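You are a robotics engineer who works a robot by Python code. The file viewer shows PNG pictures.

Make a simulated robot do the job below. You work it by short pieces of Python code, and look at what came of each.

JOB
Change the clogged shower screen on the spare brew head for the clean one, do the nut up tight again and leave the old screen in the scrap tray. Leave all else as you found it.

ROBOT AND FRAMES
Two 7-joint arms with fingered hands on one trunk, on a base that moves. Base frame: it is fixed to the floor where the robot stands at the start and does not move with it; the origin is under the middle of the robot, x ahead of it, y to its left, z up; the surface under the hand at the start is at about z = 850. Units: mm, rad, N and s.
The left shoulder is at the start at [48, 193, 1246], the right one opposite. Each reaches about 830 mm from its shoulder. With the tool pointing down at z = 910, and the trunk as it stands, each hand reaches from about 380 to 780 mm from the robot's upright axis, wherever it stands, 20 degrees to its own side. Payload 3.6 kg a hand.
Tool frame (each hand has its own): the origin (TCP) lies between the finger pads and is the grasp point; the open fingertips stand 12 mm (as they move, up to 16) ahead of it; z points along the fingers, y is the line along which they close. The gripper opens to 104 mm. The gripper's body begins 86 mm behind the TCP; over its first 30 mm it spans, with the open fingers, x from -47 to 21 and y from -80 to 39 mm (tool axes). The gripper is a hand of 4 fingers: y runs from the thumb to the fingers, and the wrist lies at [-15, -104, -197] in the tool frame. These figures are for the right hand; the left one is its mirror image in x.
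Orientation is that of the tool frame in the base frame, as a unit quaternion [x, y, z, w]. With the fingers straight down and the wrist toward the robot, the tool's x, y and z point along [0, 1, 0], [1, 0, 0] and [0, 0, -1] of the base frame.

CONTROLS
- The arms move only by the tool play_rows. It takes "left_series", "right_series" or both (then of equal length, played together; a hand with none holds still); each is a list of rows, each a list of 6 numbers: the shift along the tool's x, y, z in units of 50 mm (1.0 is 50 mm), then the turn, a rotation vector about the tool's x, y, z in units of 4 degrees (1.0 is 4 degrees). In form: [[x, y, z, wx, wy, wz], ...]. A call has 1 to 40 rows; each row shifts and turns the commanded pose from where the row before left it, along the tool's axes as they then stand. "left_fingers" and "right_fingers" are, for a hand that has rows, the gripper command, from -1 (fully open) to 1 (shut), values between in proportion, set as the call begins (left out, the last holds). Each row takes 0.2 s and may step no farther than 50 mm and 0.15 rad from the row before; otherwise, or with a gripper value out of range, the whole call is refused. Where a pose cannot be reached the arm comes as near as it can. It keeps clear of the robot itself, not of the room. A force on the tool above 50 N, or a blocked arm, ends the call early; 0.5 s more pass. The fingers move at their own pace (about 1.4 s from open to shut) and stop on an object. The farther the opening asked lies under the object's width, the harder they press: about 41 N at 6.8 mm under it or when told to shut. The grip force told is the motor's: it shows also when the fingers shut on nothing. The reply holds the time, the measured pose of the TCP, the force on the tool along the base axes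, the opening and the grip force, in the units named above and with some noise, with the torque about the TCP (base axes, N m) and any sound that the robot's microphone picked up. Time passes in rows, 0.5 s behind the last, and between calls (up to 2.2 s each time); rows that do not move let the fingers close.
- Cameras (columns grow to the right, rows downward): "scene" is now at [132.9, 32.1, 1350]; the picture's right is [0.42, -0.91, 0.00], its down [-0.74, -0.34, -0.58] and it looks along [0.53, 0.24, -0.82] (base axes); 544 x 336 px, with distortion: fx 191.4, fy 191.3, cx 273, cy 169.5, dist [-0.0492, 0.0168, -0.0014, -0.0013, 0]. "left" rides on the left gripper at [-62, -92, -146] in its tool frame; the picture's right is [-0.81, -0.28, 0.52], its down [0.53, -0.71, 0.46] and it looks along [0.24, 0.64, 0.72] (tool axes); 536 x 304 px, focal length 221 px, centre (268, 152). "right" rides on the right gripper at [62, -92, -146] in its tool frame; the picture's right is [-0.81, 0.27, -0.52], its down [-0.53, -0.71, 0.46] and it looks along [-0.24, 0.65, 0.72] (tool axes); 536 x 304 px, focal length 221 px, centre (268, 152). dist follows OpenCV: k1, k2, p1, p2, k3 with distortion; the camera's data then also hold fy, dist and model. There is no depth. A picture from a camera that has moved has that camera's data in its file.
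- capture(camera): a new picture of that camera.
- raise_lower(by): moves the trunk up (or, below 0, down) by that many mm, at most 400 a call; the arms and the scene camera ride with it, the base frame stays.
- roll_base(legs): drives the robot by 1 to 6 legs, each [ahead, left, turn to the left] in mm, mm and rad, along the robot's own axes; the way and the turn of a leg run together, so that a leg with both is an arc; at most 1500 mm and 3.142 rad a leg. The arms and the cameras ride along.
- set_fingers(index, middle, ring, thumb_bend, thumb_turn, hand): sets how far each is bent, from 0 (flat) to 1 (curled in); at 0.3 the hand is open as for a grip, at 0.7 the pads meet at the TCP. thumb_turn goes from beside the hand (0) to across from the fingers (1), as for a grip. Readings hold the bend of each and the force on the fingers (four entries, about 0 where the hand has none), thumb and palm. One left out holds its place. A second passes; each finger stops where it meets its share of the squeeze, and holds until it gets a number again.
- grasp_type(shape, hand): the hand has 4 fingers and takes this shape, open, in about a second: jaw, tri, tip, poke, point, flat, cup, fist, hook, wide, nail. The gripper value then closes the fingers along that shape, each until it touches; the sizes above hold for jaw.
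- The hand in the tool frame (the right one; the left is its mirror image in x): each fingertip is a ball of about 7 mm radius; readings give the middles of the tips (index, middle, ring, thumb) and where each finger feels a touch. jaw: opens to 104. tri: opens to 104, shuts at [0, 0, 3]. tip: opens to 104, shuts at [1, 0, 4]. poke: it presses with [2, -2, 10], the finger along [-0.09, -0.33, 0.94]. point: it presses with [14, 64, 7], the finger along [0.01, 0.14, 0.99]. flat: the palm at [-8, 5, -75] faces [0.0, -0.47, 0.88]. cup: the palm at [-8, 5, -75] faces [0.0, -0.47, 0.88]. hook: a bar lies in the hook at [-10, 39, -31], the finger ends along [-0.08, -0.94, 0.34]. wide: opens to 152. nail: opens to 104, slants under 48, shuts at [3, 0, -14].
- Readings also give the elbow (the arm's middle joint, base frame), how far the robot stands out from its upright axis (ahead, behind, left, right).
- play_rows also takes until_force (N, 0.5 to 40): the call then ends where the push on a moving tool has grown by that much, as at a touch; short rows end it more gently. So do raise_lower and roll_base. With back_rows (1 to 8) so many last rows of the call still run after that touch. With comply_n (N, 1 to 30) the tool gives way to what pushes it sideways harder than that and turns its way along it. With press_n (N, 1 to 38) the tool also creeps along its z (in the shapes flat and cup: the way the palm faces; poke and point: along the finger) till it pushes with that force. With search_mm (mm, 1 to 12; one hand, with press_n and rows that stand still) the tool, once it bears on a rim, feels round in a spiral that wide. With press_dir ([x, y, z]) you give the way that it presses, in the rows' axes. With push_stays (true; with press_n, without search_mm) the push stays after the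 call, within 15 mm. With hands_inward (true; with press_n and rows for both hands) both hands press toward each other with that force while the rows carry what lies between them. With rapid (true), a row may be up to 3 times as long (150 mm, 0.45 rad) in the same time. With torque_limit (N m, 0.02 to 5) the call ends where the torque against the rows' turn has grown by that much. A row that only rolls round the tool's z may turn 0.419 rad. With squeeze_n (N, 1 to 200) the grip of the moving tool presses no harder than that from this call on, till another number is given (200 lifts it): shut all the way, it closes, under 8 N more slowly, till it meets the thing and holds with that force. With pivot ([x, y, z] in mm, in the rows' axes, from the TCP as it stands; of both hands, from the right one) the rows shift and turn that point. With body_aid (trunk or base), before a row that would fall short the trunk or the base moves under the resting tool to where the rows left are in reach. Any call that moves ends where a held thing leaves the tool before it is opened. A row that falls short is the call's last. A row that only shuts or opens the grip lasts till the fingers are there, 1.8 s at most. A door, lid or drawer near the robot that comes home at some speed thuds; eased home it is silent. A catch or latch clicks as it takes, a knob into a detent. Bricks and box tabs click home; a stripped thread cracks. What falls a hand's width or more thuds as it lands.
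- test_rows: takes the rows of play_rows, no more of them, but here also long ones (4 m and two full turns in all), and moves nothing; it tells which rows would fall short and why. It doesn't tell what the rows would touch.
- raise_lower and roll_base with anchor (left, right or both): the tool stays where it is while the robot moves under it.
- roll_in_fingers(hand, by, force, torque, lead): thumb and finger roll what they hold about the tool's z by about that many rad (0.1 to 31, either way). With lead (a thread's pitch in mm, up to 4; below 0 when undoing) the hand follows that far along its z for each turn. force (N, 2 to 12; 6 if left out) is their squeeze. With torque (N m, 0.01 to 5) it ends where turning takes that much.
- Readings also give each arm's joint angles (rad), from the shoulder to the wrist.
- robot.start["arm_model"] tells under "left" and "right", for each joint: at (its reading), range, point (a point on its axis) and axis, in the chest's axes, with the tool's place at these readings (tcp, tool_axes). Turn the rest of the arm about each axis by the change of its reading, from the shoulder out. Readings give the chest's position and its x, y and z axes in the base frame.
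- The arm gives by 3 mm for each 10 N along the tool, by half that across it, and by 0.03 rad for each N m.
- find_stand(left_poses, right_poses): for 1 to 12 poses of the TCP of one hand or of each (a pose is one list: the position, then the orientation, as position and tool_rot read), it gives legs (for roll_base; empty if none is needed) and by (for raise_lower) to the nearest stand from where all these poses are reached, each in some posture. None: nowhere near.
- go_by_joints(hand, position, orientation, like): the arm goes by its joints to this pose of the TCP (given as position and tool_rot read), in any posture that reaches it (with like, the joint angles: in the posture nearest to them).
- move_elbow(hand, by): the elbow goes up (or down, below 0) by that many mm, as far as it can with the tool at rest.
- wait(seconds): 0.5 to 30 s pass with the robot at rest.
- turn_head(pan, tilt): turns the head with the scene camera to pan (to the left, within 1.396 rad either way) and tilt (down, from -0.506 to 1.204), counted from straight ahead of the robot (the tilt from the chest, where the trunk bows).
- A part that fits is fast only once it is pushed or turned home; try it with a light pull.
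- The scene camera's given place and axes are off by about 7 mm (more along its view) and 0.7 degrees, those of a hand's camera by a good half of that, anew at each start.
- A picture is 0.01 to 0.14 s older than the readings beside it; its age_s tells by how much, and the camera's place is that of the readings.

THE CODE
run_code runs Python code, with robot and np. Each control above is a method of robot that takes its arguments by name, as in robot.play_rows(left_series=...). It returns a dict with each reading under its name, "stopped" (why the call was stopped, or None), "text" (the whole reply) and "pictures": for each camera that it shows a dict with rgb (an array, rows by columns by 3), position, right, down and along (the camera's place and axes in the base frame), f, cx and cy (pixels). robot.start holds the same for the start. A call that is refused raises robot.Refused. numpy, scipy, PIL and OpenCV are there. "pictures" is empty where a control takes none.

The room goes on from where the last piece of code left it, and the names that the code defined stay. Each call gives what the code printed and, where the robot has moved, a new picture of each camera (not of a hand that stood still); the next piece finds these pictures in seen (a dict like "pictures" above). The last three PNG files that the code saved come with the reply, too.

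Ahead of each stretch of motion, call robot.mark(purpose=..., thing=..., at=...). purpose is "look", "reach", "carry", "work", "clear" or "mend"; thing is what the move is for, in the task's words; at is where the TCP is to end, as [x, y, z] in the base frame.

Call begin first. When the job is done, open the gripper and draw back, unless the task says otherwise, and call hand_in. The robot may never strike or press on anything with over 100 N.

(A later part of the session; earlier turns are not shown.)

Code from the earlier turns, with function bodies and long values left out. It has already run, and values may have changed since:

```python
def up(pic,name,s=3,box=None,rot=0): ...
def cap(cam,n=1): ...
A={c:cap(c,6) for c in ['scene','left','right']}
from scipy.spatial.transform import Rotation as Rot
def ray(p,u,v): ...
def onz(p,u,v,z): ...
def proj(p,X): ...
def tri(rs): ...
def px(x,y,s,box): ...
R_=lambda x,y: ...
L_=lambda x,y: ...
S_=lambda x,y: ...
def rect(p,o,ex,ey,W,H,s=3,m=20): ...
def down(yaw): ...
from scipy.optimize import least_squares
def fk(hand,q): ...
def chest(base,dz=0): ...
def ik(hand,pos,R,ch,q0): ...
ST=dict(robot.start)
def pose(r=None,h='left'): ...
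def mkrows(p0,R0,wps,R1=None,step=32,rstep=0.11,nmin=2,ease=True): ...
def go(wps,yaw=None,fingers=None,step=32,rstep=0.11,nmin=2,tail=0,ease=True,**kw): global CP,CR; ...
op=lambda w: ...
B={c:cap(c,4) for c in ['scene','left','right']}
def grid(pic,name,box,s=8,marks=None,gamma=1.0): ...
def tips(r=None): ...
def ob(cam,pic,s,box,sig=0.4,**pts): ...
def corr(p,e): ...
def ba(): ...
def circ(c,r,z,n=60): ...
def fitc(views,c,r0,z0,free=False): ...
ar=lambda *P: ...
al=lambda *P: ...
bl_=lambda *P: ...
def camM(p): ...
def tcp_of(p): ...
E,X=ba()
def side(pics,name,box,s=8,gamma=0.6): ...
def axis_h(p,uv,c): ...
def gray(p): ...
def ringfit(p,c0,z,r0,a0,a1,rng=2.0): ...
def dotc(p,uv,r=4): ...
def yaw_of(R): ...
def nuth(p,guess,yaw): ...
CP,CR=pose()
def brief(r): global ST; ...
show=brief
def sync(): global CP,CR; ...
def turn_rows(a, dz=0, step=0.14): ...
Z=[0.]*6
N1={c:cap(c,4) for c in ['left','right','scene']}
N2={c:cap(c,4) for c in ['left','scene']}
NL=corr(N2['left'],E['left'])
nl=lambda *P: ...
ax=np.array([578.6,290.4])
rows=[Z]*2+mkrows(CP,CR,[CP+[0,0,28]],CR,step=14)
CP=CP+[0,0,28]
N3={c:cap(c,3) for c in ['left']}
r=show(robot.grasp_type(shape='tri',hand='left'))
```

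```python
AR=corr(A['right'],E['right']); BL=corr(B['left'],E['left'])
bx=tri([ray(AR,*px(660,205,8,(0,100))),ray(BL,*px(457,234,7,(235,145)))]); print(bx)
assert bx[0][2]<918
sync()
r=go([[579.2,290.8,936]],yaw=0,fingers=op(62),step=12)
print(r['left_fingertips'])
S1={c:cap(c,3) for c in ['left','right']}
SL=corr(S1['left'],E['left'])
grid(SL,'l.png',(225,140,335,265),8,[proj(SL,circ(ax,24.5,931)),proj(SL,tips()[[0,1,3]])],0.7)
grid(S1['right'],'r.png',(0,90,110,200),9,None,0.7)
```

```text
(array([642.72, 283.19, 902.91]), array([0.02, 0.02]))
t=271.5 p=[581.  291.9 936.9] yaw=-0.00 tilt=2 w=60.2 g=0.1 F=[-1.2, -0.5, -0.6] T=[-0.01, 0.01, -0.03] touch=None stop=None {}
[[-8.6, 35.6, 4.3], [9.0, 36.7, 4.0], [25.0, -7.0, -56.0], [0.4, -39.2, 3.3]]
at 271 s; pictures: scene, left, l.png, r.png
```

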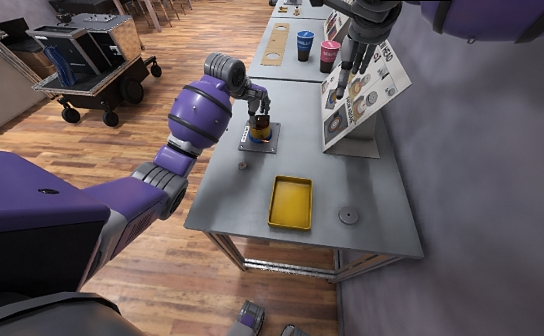

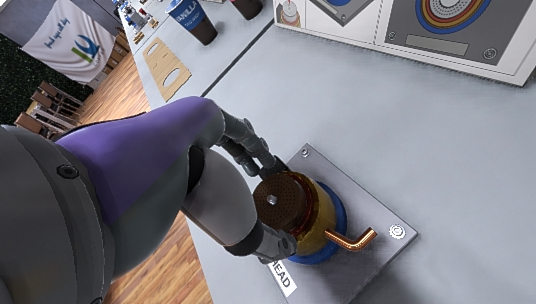

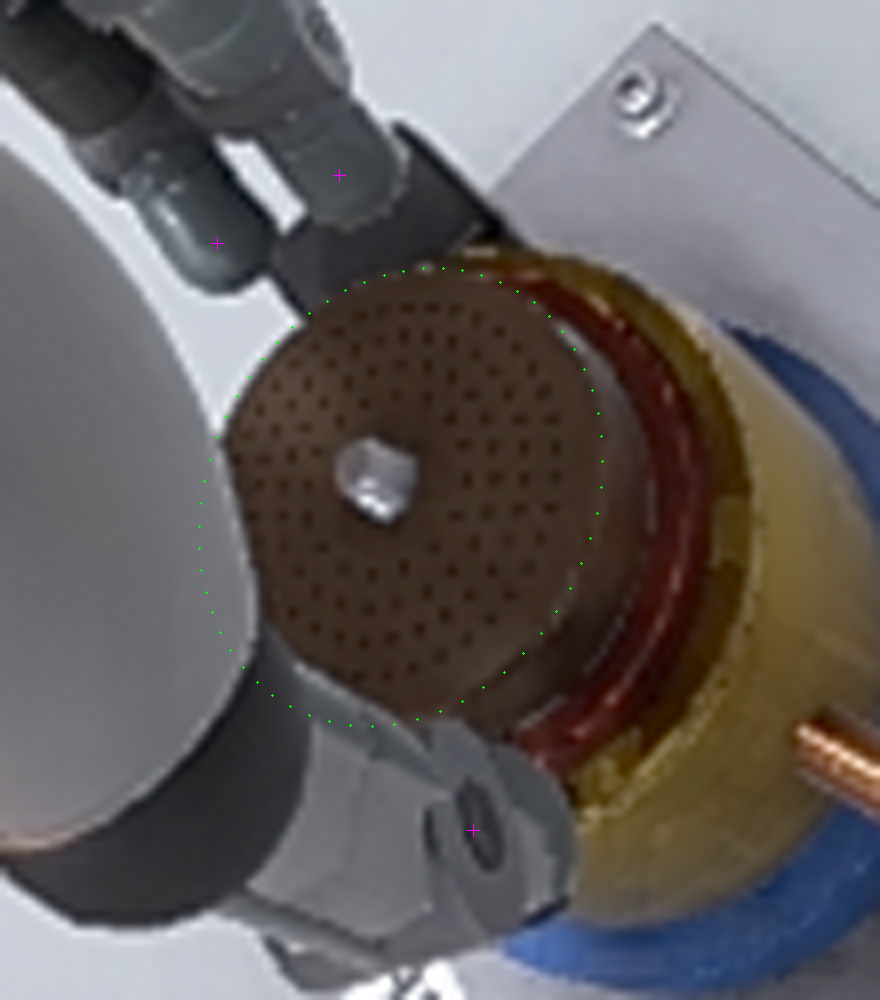

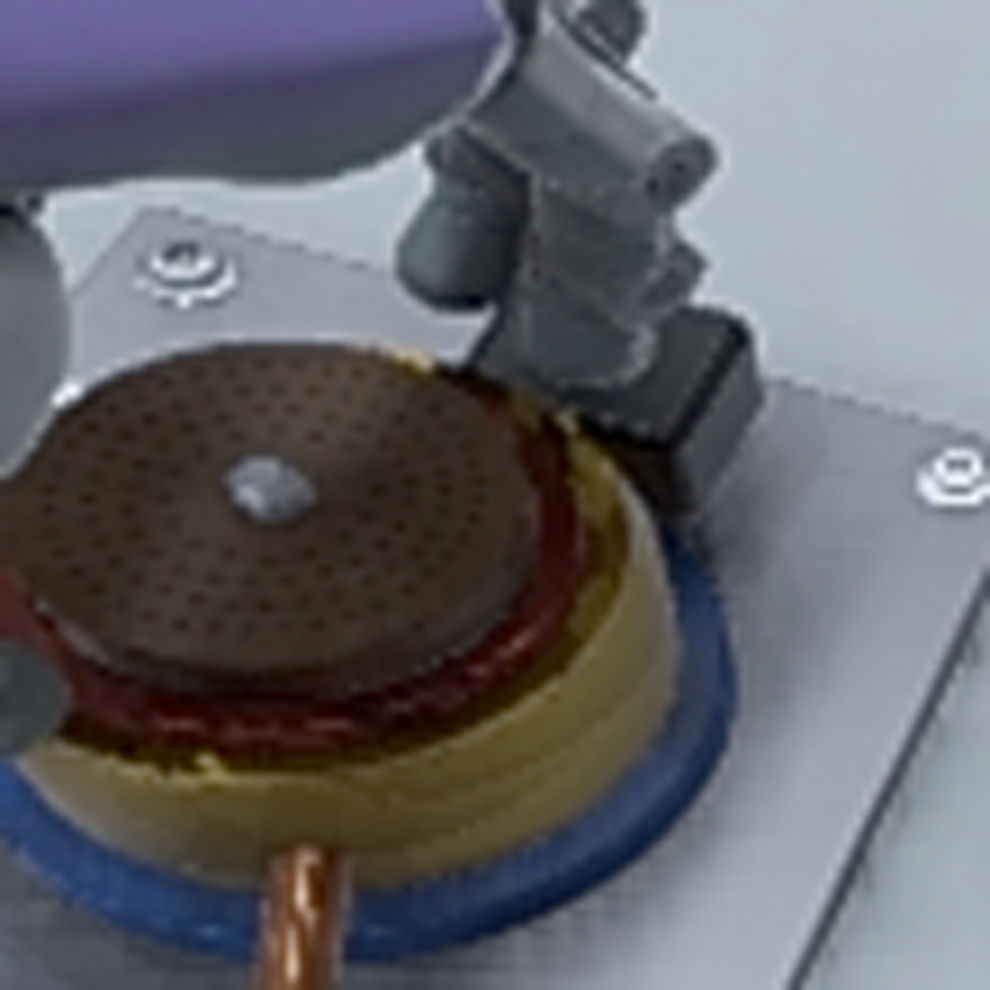

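```python
sync()
r=go([[580.4,291.0,932.2]],yaw=0,step=3)
r=show(robot.play_rows(left_series=[Z]*4,left_fingers=1.0,squeeze_n=8))
print(r['left_fingertips'],r['left_finger forces'])
S2={c:cap(c,4) for c in ['left','right']}; ST_S2=dict(ST)
SL=corr(S2['left'],E['left'])
grid(SL,'l.png',(225,140,335,265),8,[proj(SL,circ(ax,24.5,931)),proj(SL,tips()[[0,1,3]])],0.7)
grid(S2['right'],'r.png',(0,90,110,200),9,None,0.7)
```

```text
t=272.6 p=[579.9 290.  931.1] yaw=-0.00 tilt=3 w=62.2 g=0.0 F=[-0.7, -0.1, -0.5] T=[-0.02, 0.01, -0.03] touch=None stop=None {}
t=274.5 p=[579.9 290.  930.9] yaw=-0.00 tilt=3 w=42.2 g=7.9 F=[-0.17, 0.04, -0.02] T=[-0.01, -0.03, 0.02] touch=[[-6.7, 21.8, 2.9], [6.0, 24.4, 6.5], None, [-0.2, -24.6, 3.8]] stop=None {}
[[-9.0, 27.3, 3.8], [8.5, 28.3, 4.0], [25.0, -7.3, -62.4], [0.3, -31.0, 3.0]] [3.5, 3.9, 0.0, 0.0, 7.5, 0.0]
at 275 s; pictures: scene, left, l.png, r.png
```

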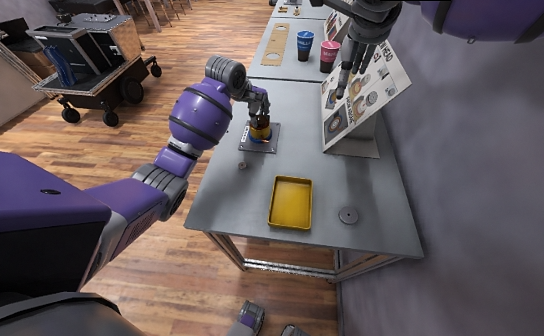

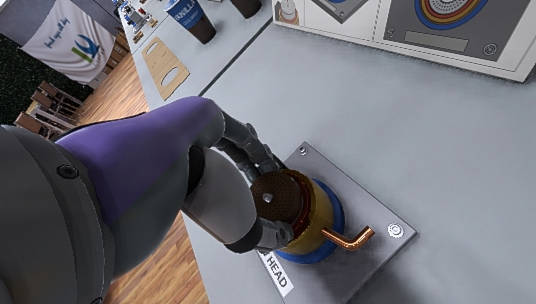

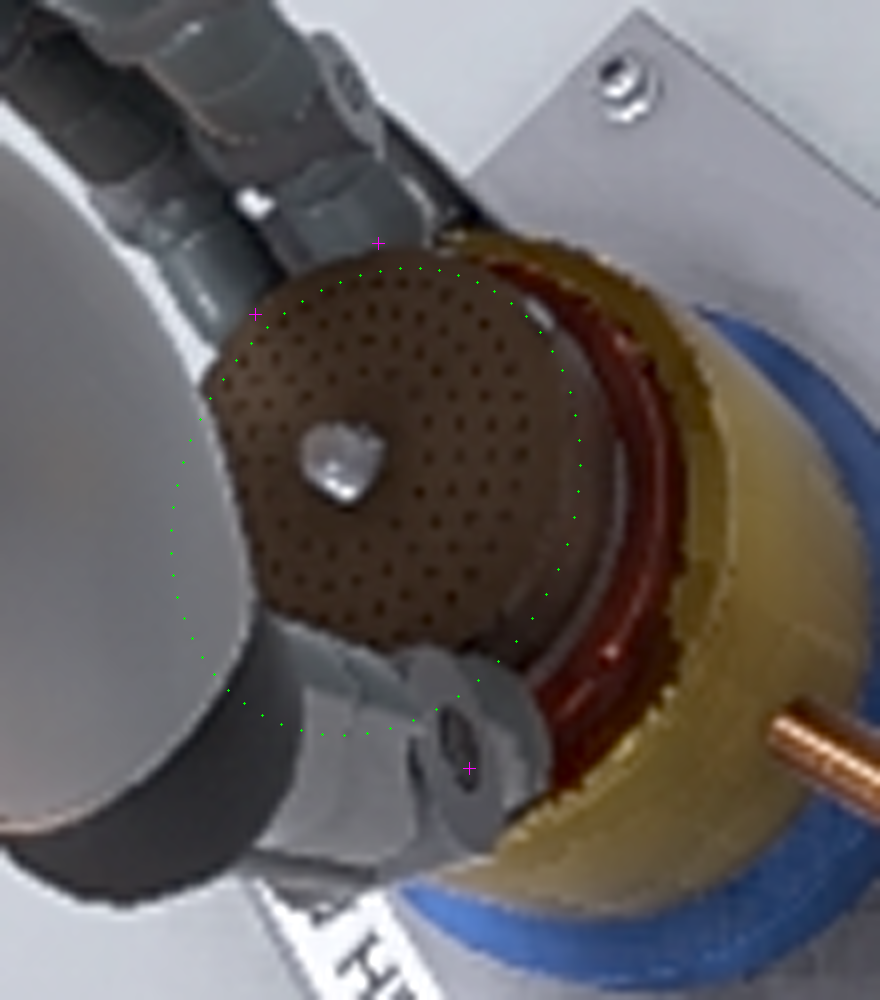

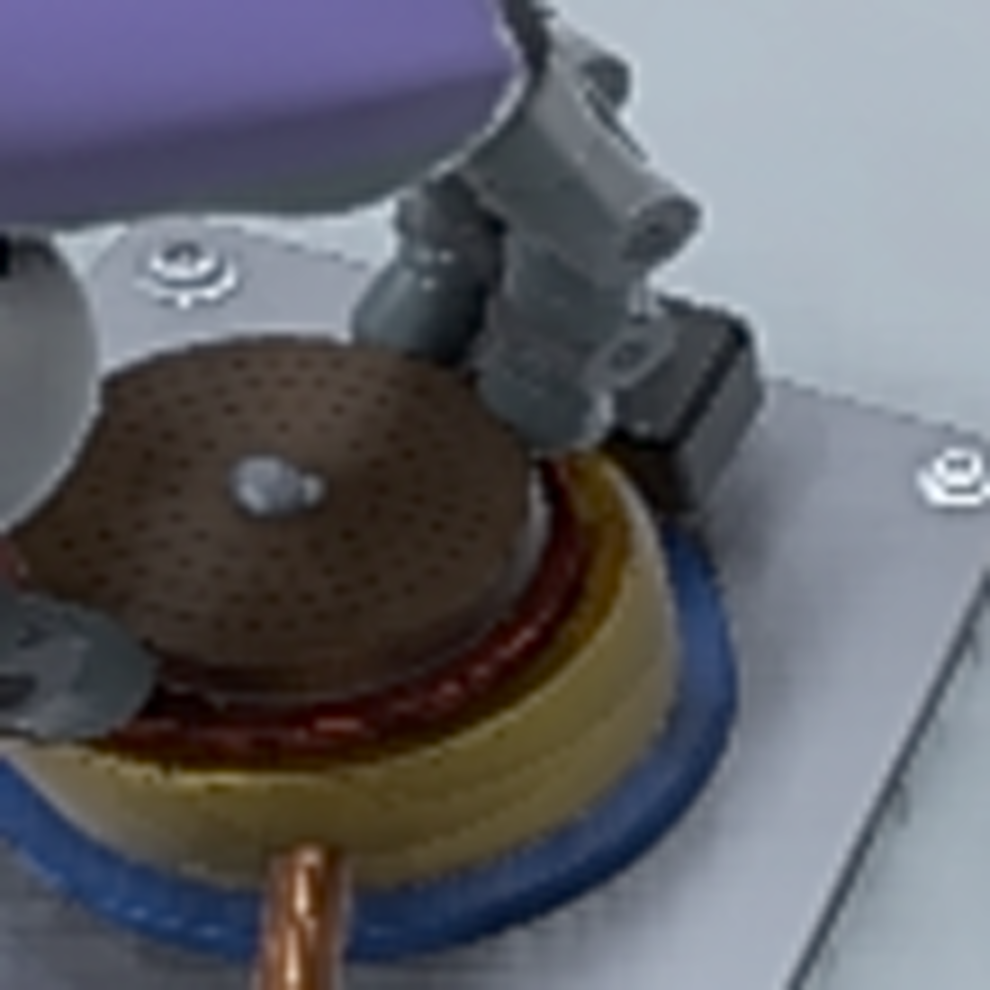

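```python
robot.mark(purpose='carry',thing='clogged shower screen',at=[368,84,866])
r=show(robot.play_rows(left_series=[[0,0,-d/50,0,0,0] for d in (2,3,4,5,5,5,5)],until_force=8))
S3={c:cap(c,4) for c in ['left','right']}; ST_S3=dict(ST)
grid(S3['left'],'l.png',(225,140,345,265),8,None,0.7)
grid(S3['right'],'r.png',(0,80,110,190),9,None,0.7)
```

```text
t=276.6 p=[580.3 289.  958.5] yaw=-0.00 tilt=6 w=40.1 g=7.7 F=[0.7, -0.1, -0.7] T=[0.01, -0.02, 0.03] touch=[[-8.2, 21.9, 3.9], [5.7, 22.6, 6.6], None, [0.0, -25.6, 3.8]] stop=None {}
at 277 s; pictures: scene, left, l.png, r.png
```

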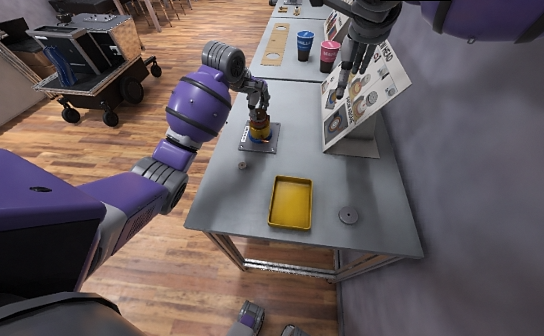

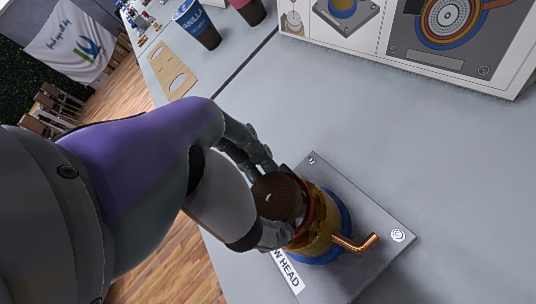

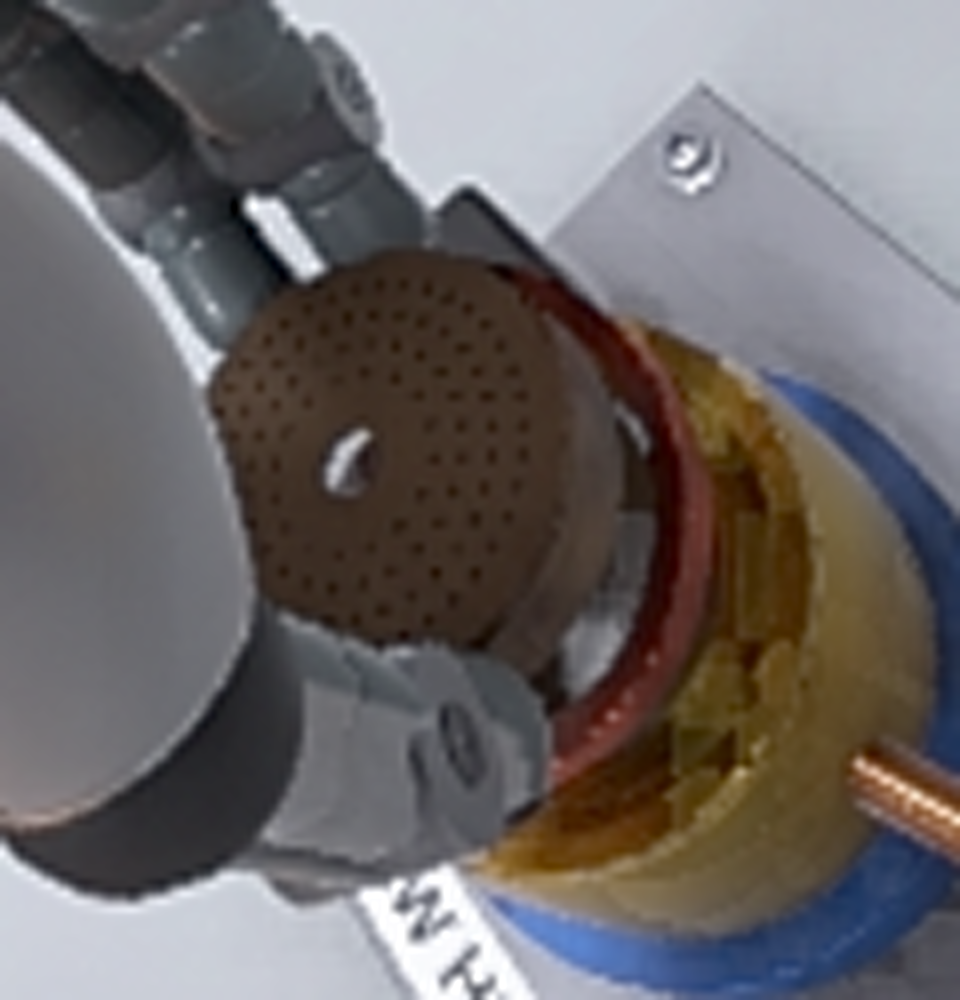

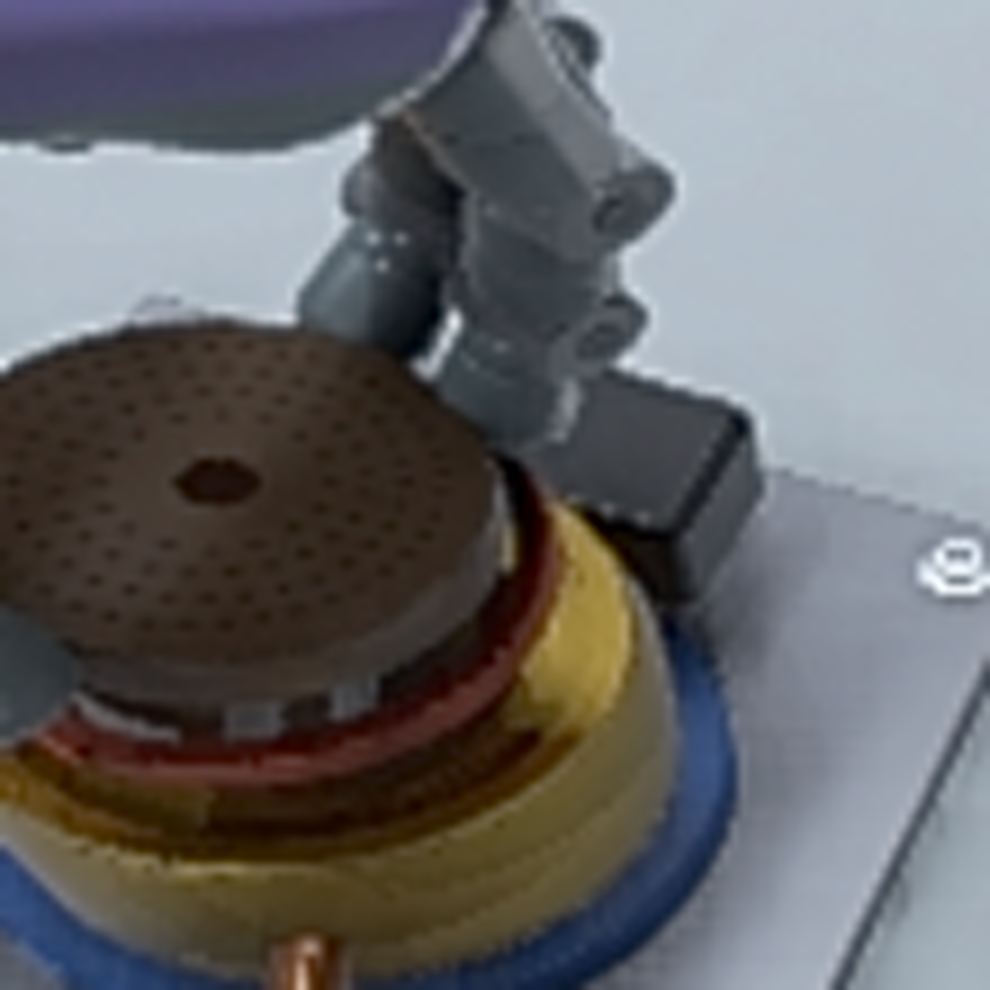

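```python
S3={c:cap(c,8) for c in ['left','right','scene']}
grid(S3['scene'],'s.png',(240,95,285,150),18,None,0.6)
grid(S3['left'],'l.png',(265,165,335,255),12,None,0.55)
grid(S3['right'],'r.png',(0,110,85,185),13,None,0.55)
print(ST['left_finger forces'],ST['left_fingertips'])
```

```text
[3.7, 4.1, 0.0, 0.0, 7.5, 0.1] [[-8.6, 25.8, 3.7], [8.2, 27.3, 3.6], [24.7, -4.3, -64.7], [0.3, -31.0, 3.0]]
at 277 s; pictures: s.png, l.png, r.png
```

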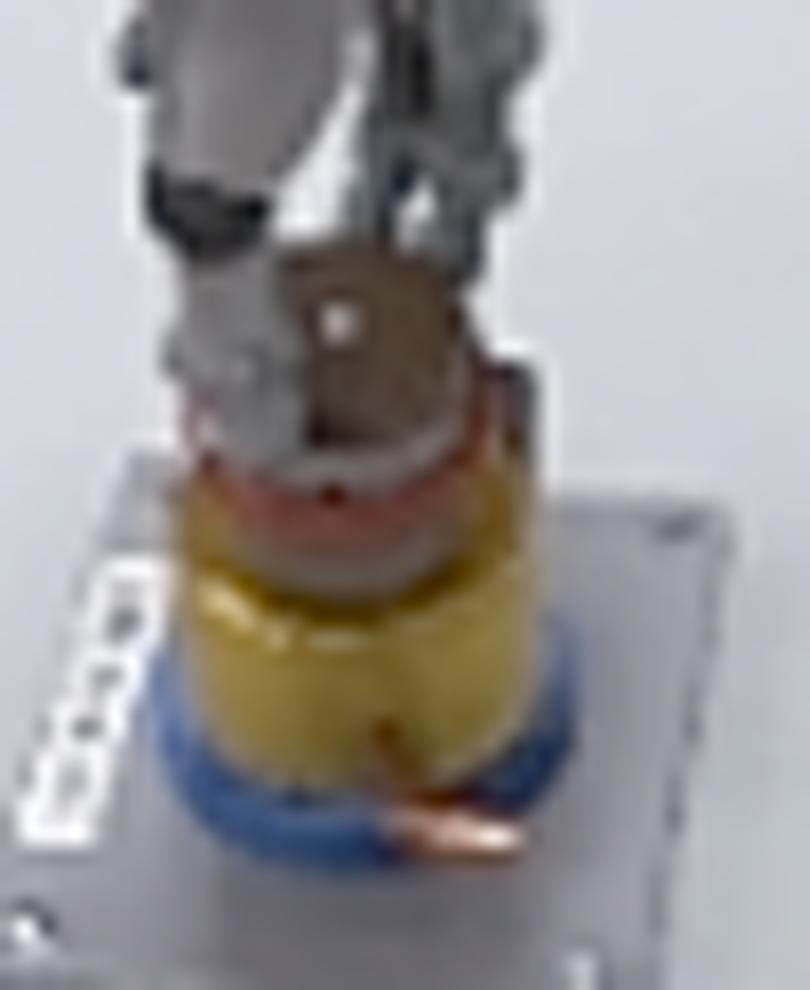

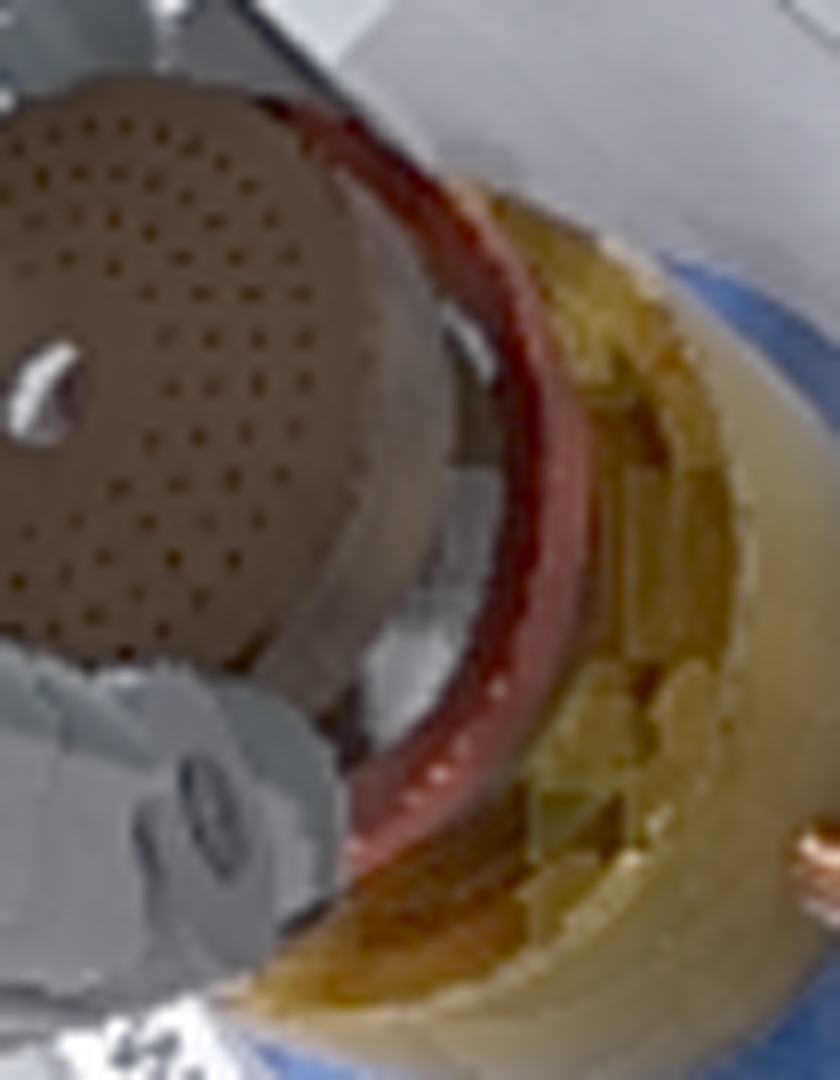

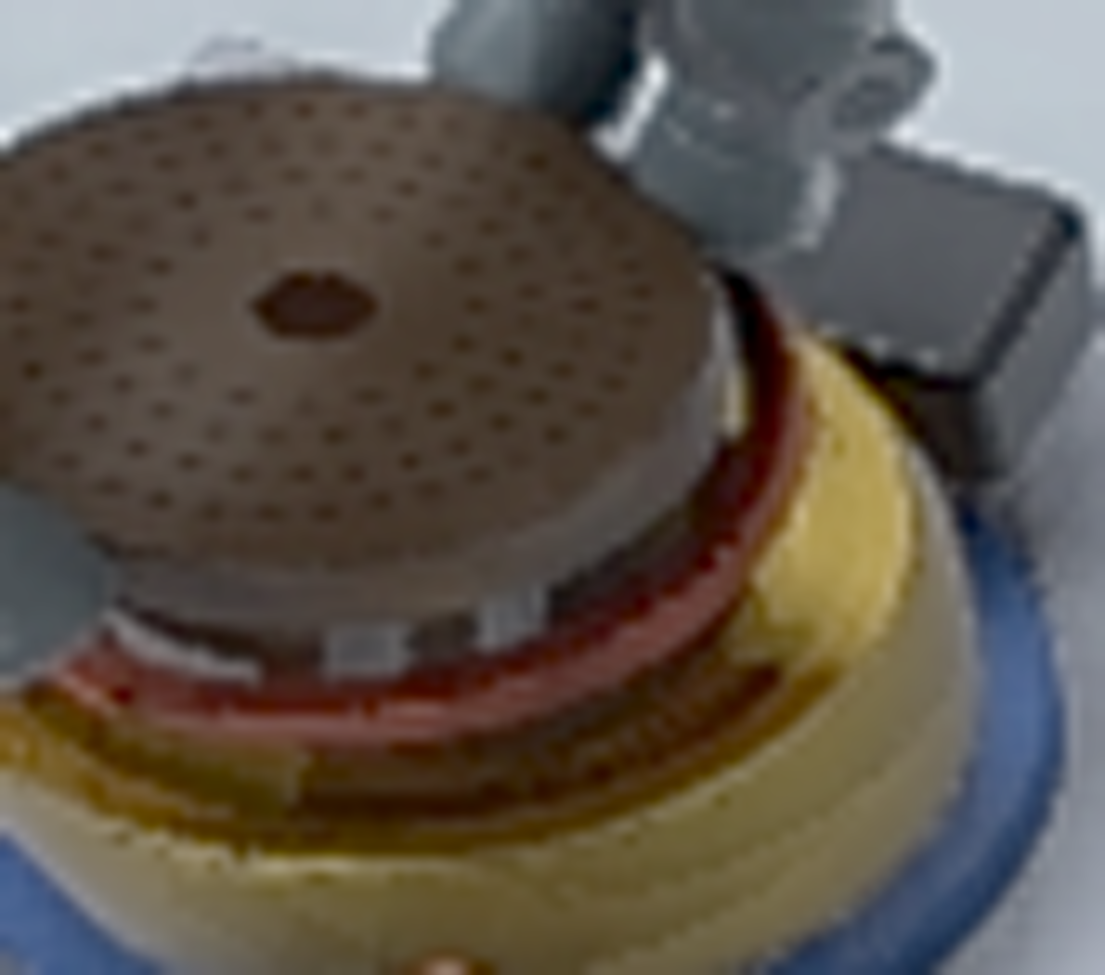

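```python
from scipy.optimize import minimize
L3=corr(S3['left'],E['left']); R3=corr(S3['right'],E['right']); C3=corr(S3['scene'],E['scene'])
l3=lambda *P:[px(x,y,12,(265,165)) for x,y in P]; r3=lambda *P:[px(x,y,13,(0,110)) for x,y in P]; c3=lambda *P:[px(x,y,18,(240,95)) for x,y in P]
def ring3(x,r,dz,n=360):
    a=np.linspace(0,2*np.pi,n); Rm=Rot.from_rotvec([x[3],x[4],0])
    return Rm.apply(np.c_[r*np.cos(a),r*np.sin(a),np.full(n,dz)])+x[:3]
def dist2(p,pts,P3):
    q=proj(p,P3); out=[]
    for uv in pts:
        a=q[:-1];b=q[1:];d=b-a;t=np.clip(((uv-a)*d).sum(1)/(d*d).sum(1),0,1); e=a+t[:,None]*d-uv; i=np.argmin((e*e).sum(1))
        out.append(np.cross(d[i],e[i])/np.linalg.norm(d[i]))
    return out
# screen top edge
def fs(x): return dist2(L3,np.array(l3((130,75),(250,100),(345,200),(370,350),(345,500),(255,650))),ring3(x,24.5,0))+dist2(R3,np.array(r3((300,78),(550,110),(715,290),(600,480),(330,570),(120,555),(30,145))),ring3(x,24.5,0))
s=least_squares(fs,[579,290,958,0,0]); print('screen',s.x,np.round(s.fun,1)); xs=s.x
inner_l=l3((445,295),(500,380),(505,500),(470,650),(380,750)); inner_r=r3((110,640),(260,685),(450,665),(600,610),(700,500))
bot_l=l3((470,200),(560,340),(592,450),(575,610),(500,770),(350,895)); bot_r=r3((80,712),(300,745),(520,730),(680,640),(790,490))
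def fg(x): return dist2(L3,np.array(inner_l),ring3(x,x[6],0))+dist2(R3,np.array(inner_r),ring3(x,x[6],0))+dist2(L3,np.array(bot_l),ring3(x,29,-x[5]))+dist2(R3,np.array(bot_r),ring3(x,29,-x[5]))+[(x[5]-5)/2,(x[6]-25.3)/.5]
s=least_squares(fg,[579,290,942,0,0,5,25]); print('gasket',s.x,np.round(s.fun,1)); xg=s.x
for p,nm,box,sc in [(L3,'l.png',(240,150,335,255),9),(R3,'r.png',(0,100,85,185),11),(C3,'s.png',(240,95,285,150),18)]:
    grid(p,nm,box,sc,[proj(p,ring3(xg,xg[6],0,70)),proj(p,ring3(xg,29,-xg[5],70))],0.6)
```

```text
screen [577.86 288.73 959.32  -0.05   0.02] [ 0.3 -0.  -0.3  0.5  0.3  0.3  0.  -0.5  0.  -0.2 -0.6 -0.5  0.1]
gasket [575.48 288.53 944.28   0.03  -0.06   5.85  24.88] [ 1.  -0.4  0.1 -0.3  0.8  0.7 -0.4 -0.2 -0.5  0.4 -0.7  0.2 -0.1  0.3 -0.  -0.3 -0.2  0.2 -1.  -0.1  0.4  0.4 -0.8]
at 277 s; pictures: l.png, r.png, s.png
```

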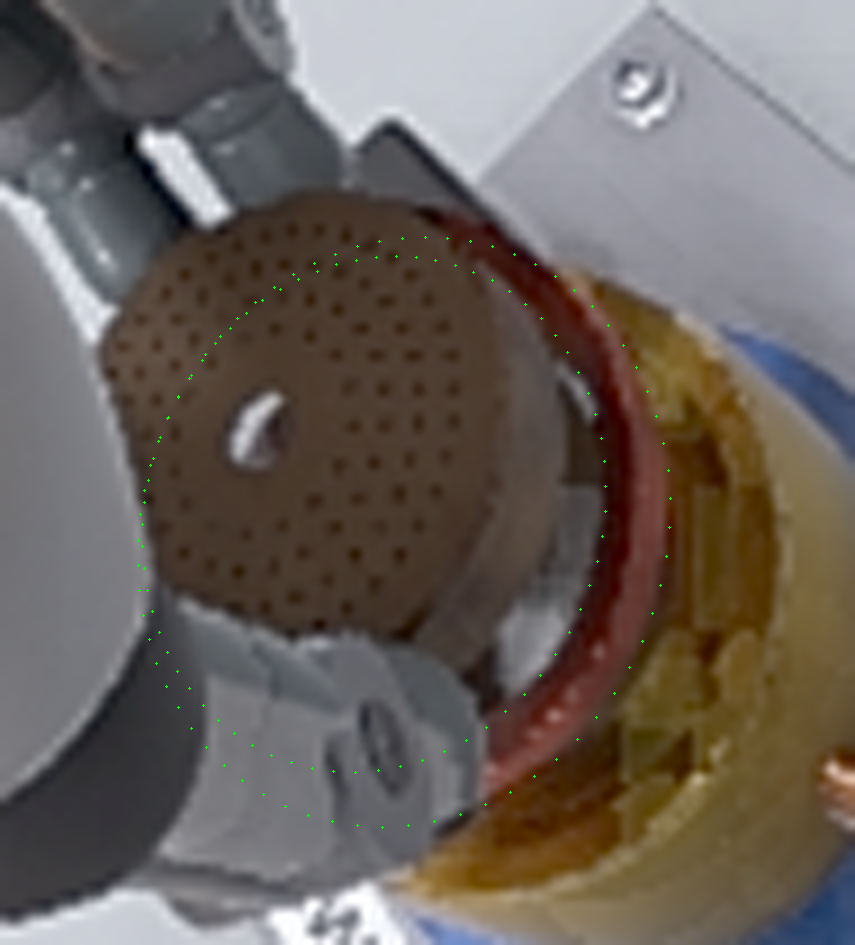

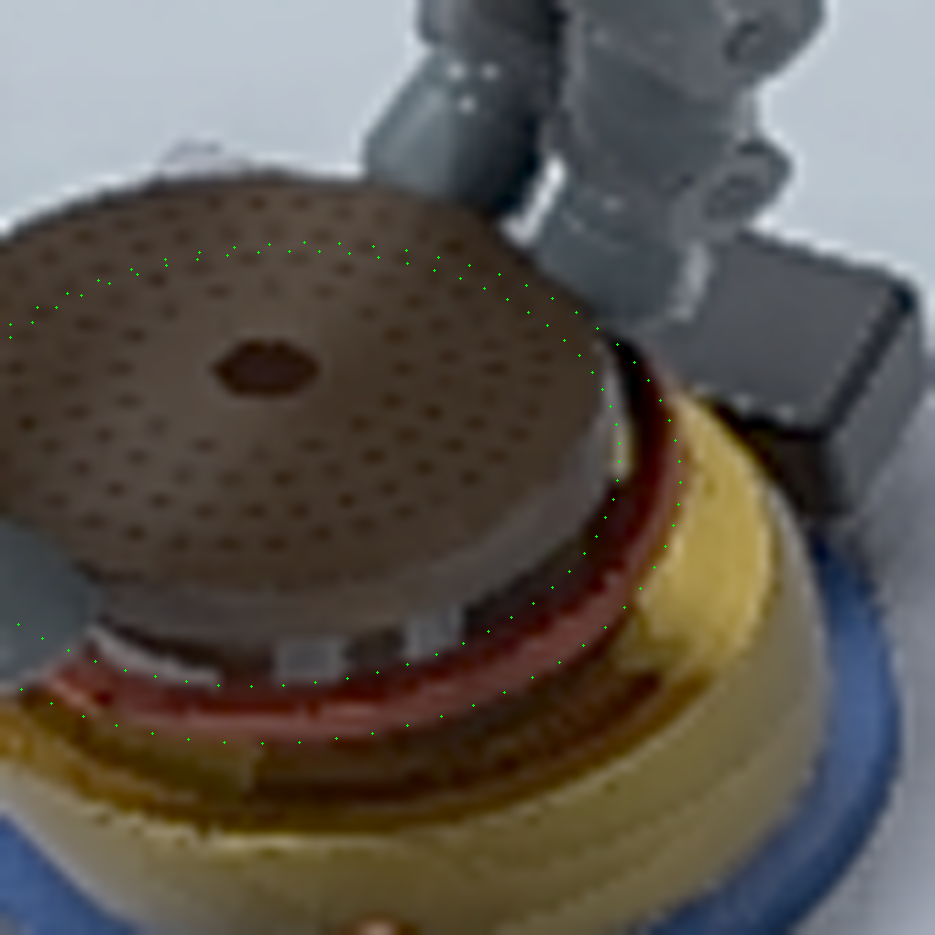

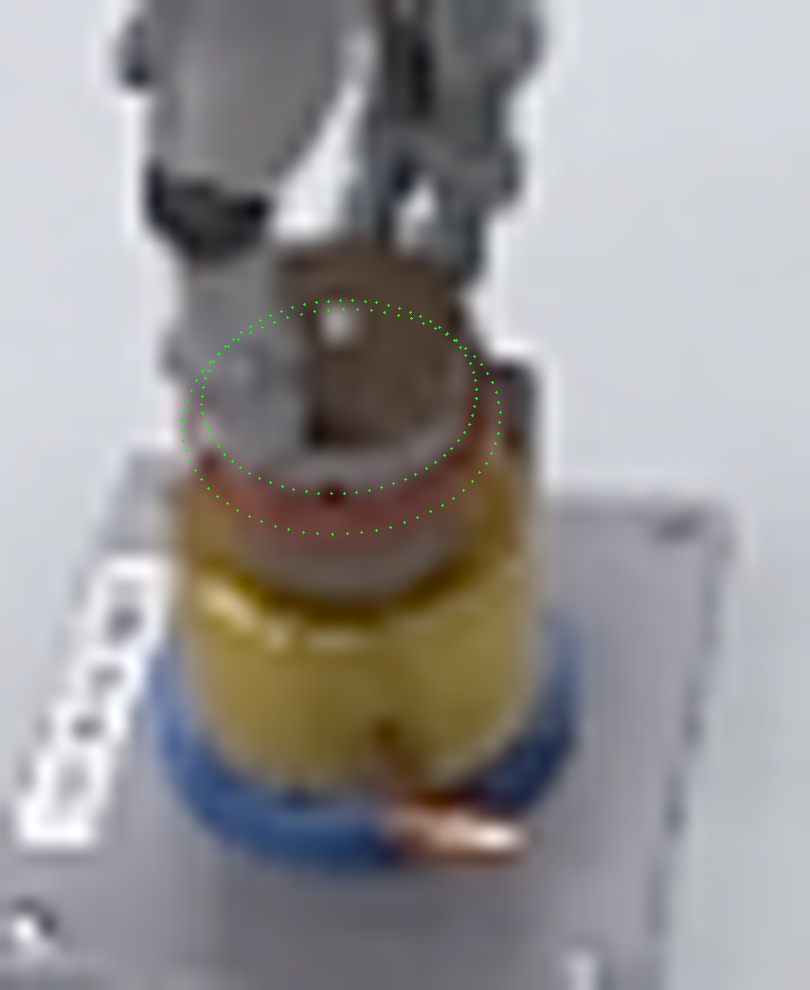

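```python
robot.mark(purpose='mend',thing='gasket',at=[579.9,290.2,932])
r=show(robot.play_rows(left_series=[[0.9/50,0,2/50,0,0,0]]+[[0,0,2.5/50,0,0,0]]*5,until_force=1.8))
S4={c:cap(c,4) for c in ['left','right','scene']}
grid(S4['left'],'l.png',(225,140,345,265),8,None,0.6)
grid(S4['right'],'r.png',(0,90,110,200),9,None,0.6)
grid(S4['scene'],'s.png',(240,95,285,150),16,None,0.6)
```

```text
t=278.1 p=[580.5 291.9 945. ] yaw=-0.00 tilt=6 w=40.1 g=7.9 F=[-0.2, -0.1, -1.3] T=[-0.02, 0.02, 0.03] touch=[[-8.2, 21.7, 3.9], [6.4, 22.9, 7.0], None, [1.0, -24.8, 3.2]] stop=None {}
at 278 s; pictures: scene, left, l.png, r.png, s.png
```

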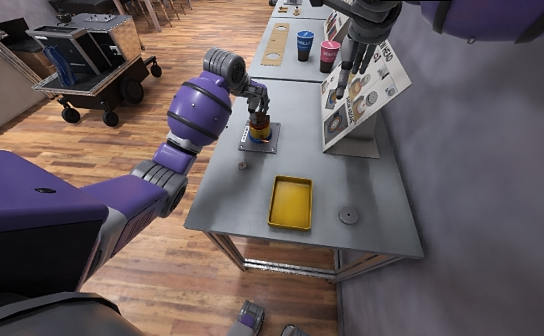

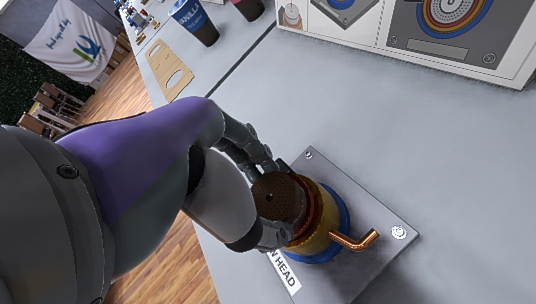

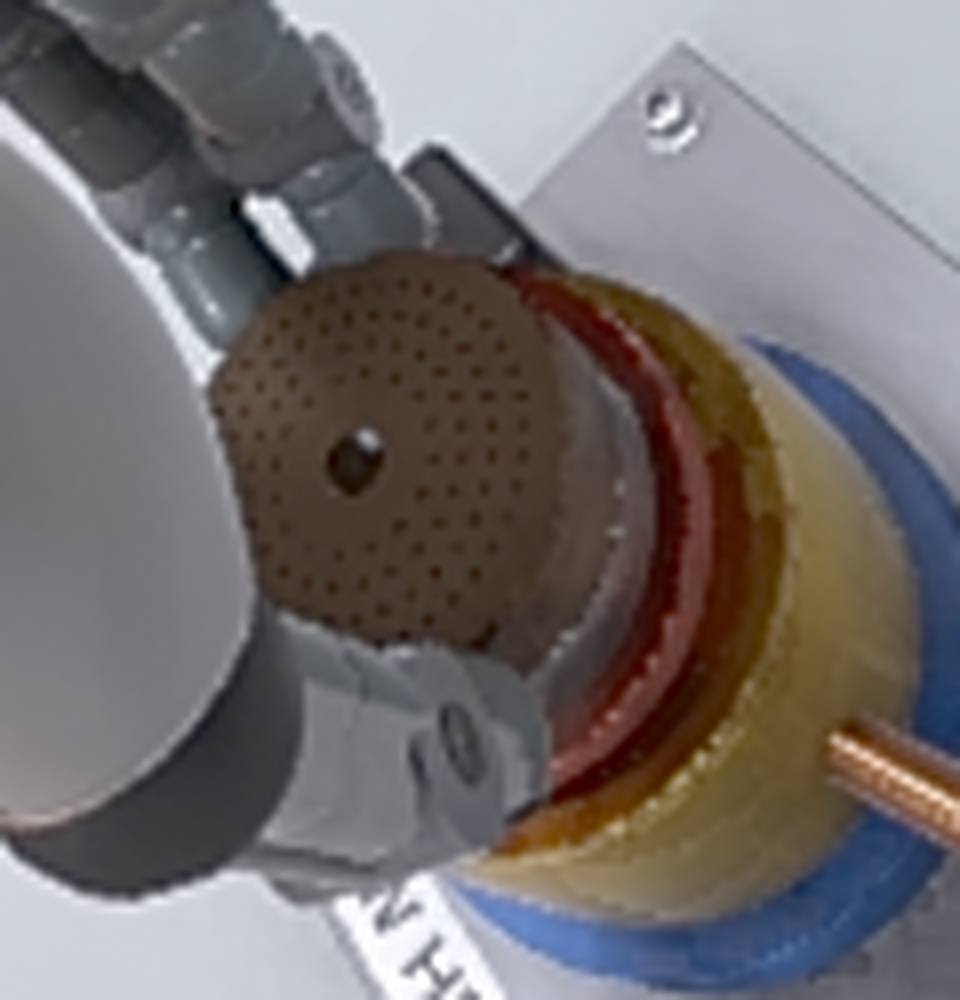

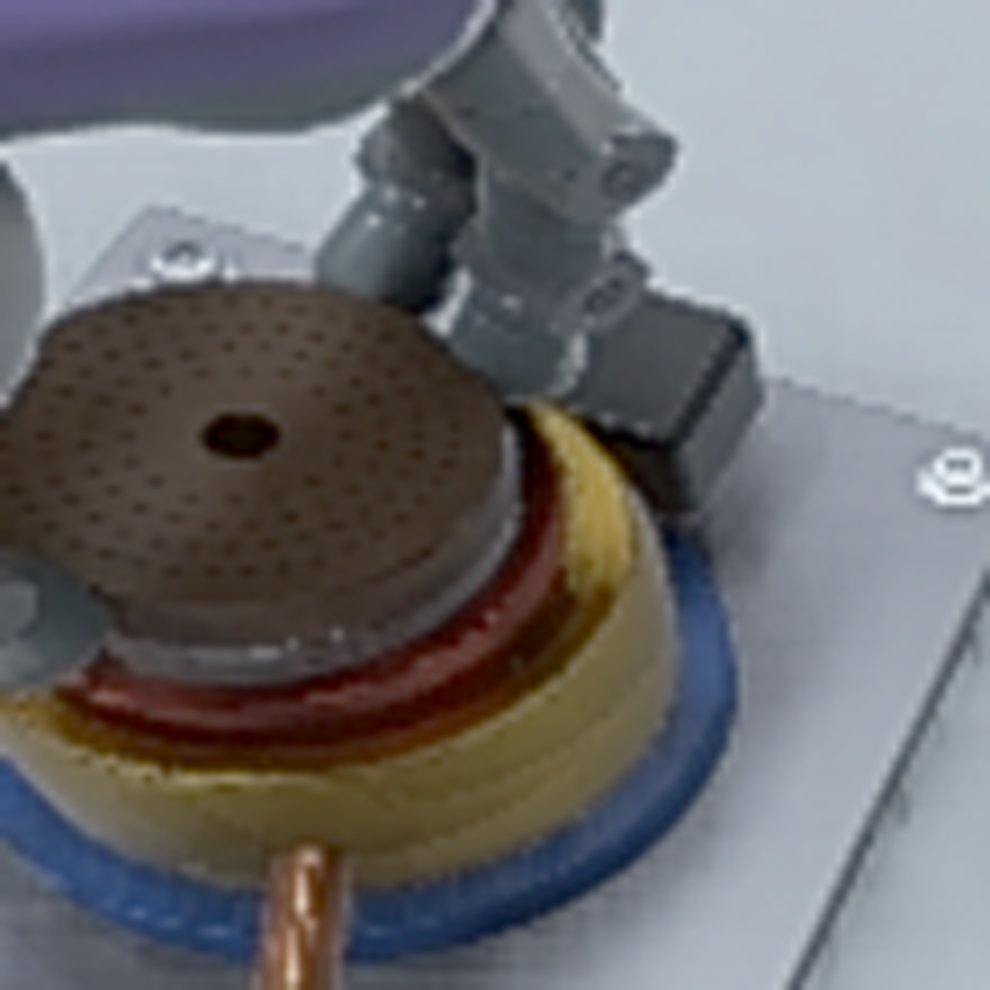

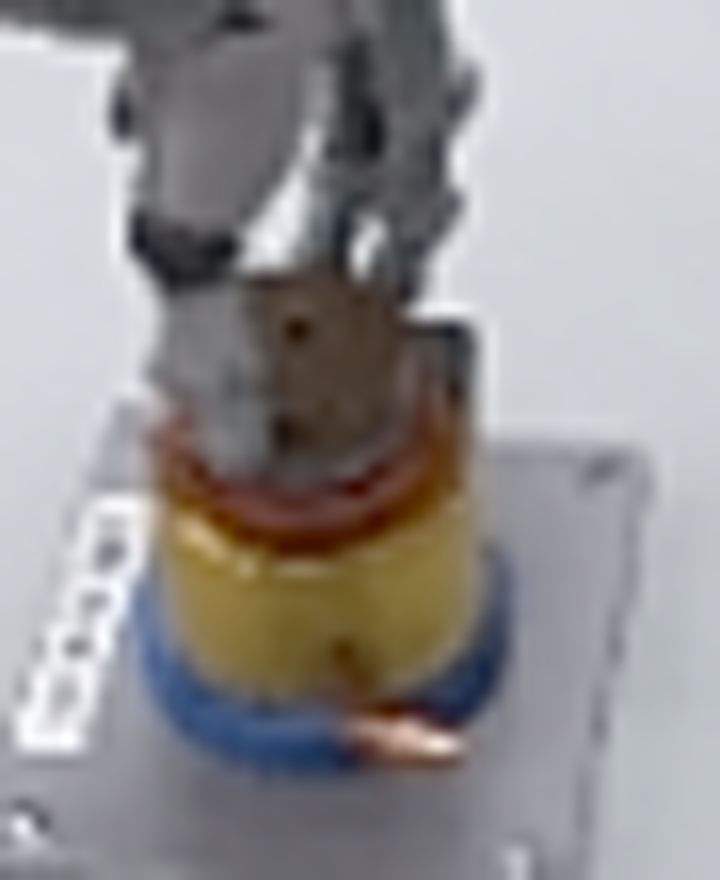

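```python
r=show(robot.play_rows(left_series=[[-0.6/50,0,2/50,0,0,0]]+[[0,0,2/50,0,0,0]]*6,until_force=2.2))
S5={c:cap(c,4) for c in ['left','right']}
side([S2['left'],S5['left']],'l.png',(245,160,330,250),8)
side([S1['right'],S5['right']],'r.png',(0,110,80,190),9)
```

```text
t=279.9 p=[580.4 290.9 931.1] yaw=-0.00 tilt=6 w=40.1 g=8.2 F=[-0.2, 0.1, -0.7] T=[-0.02, -0.01, -0.02] touch=[[-8.1, 21.5, 3.7], [5.7, 22.8, 6.3], None, [1.1, -25.0, 2.8]] stop=None {}
at 280 s; pictures: scene, left, l.png, r.png
```

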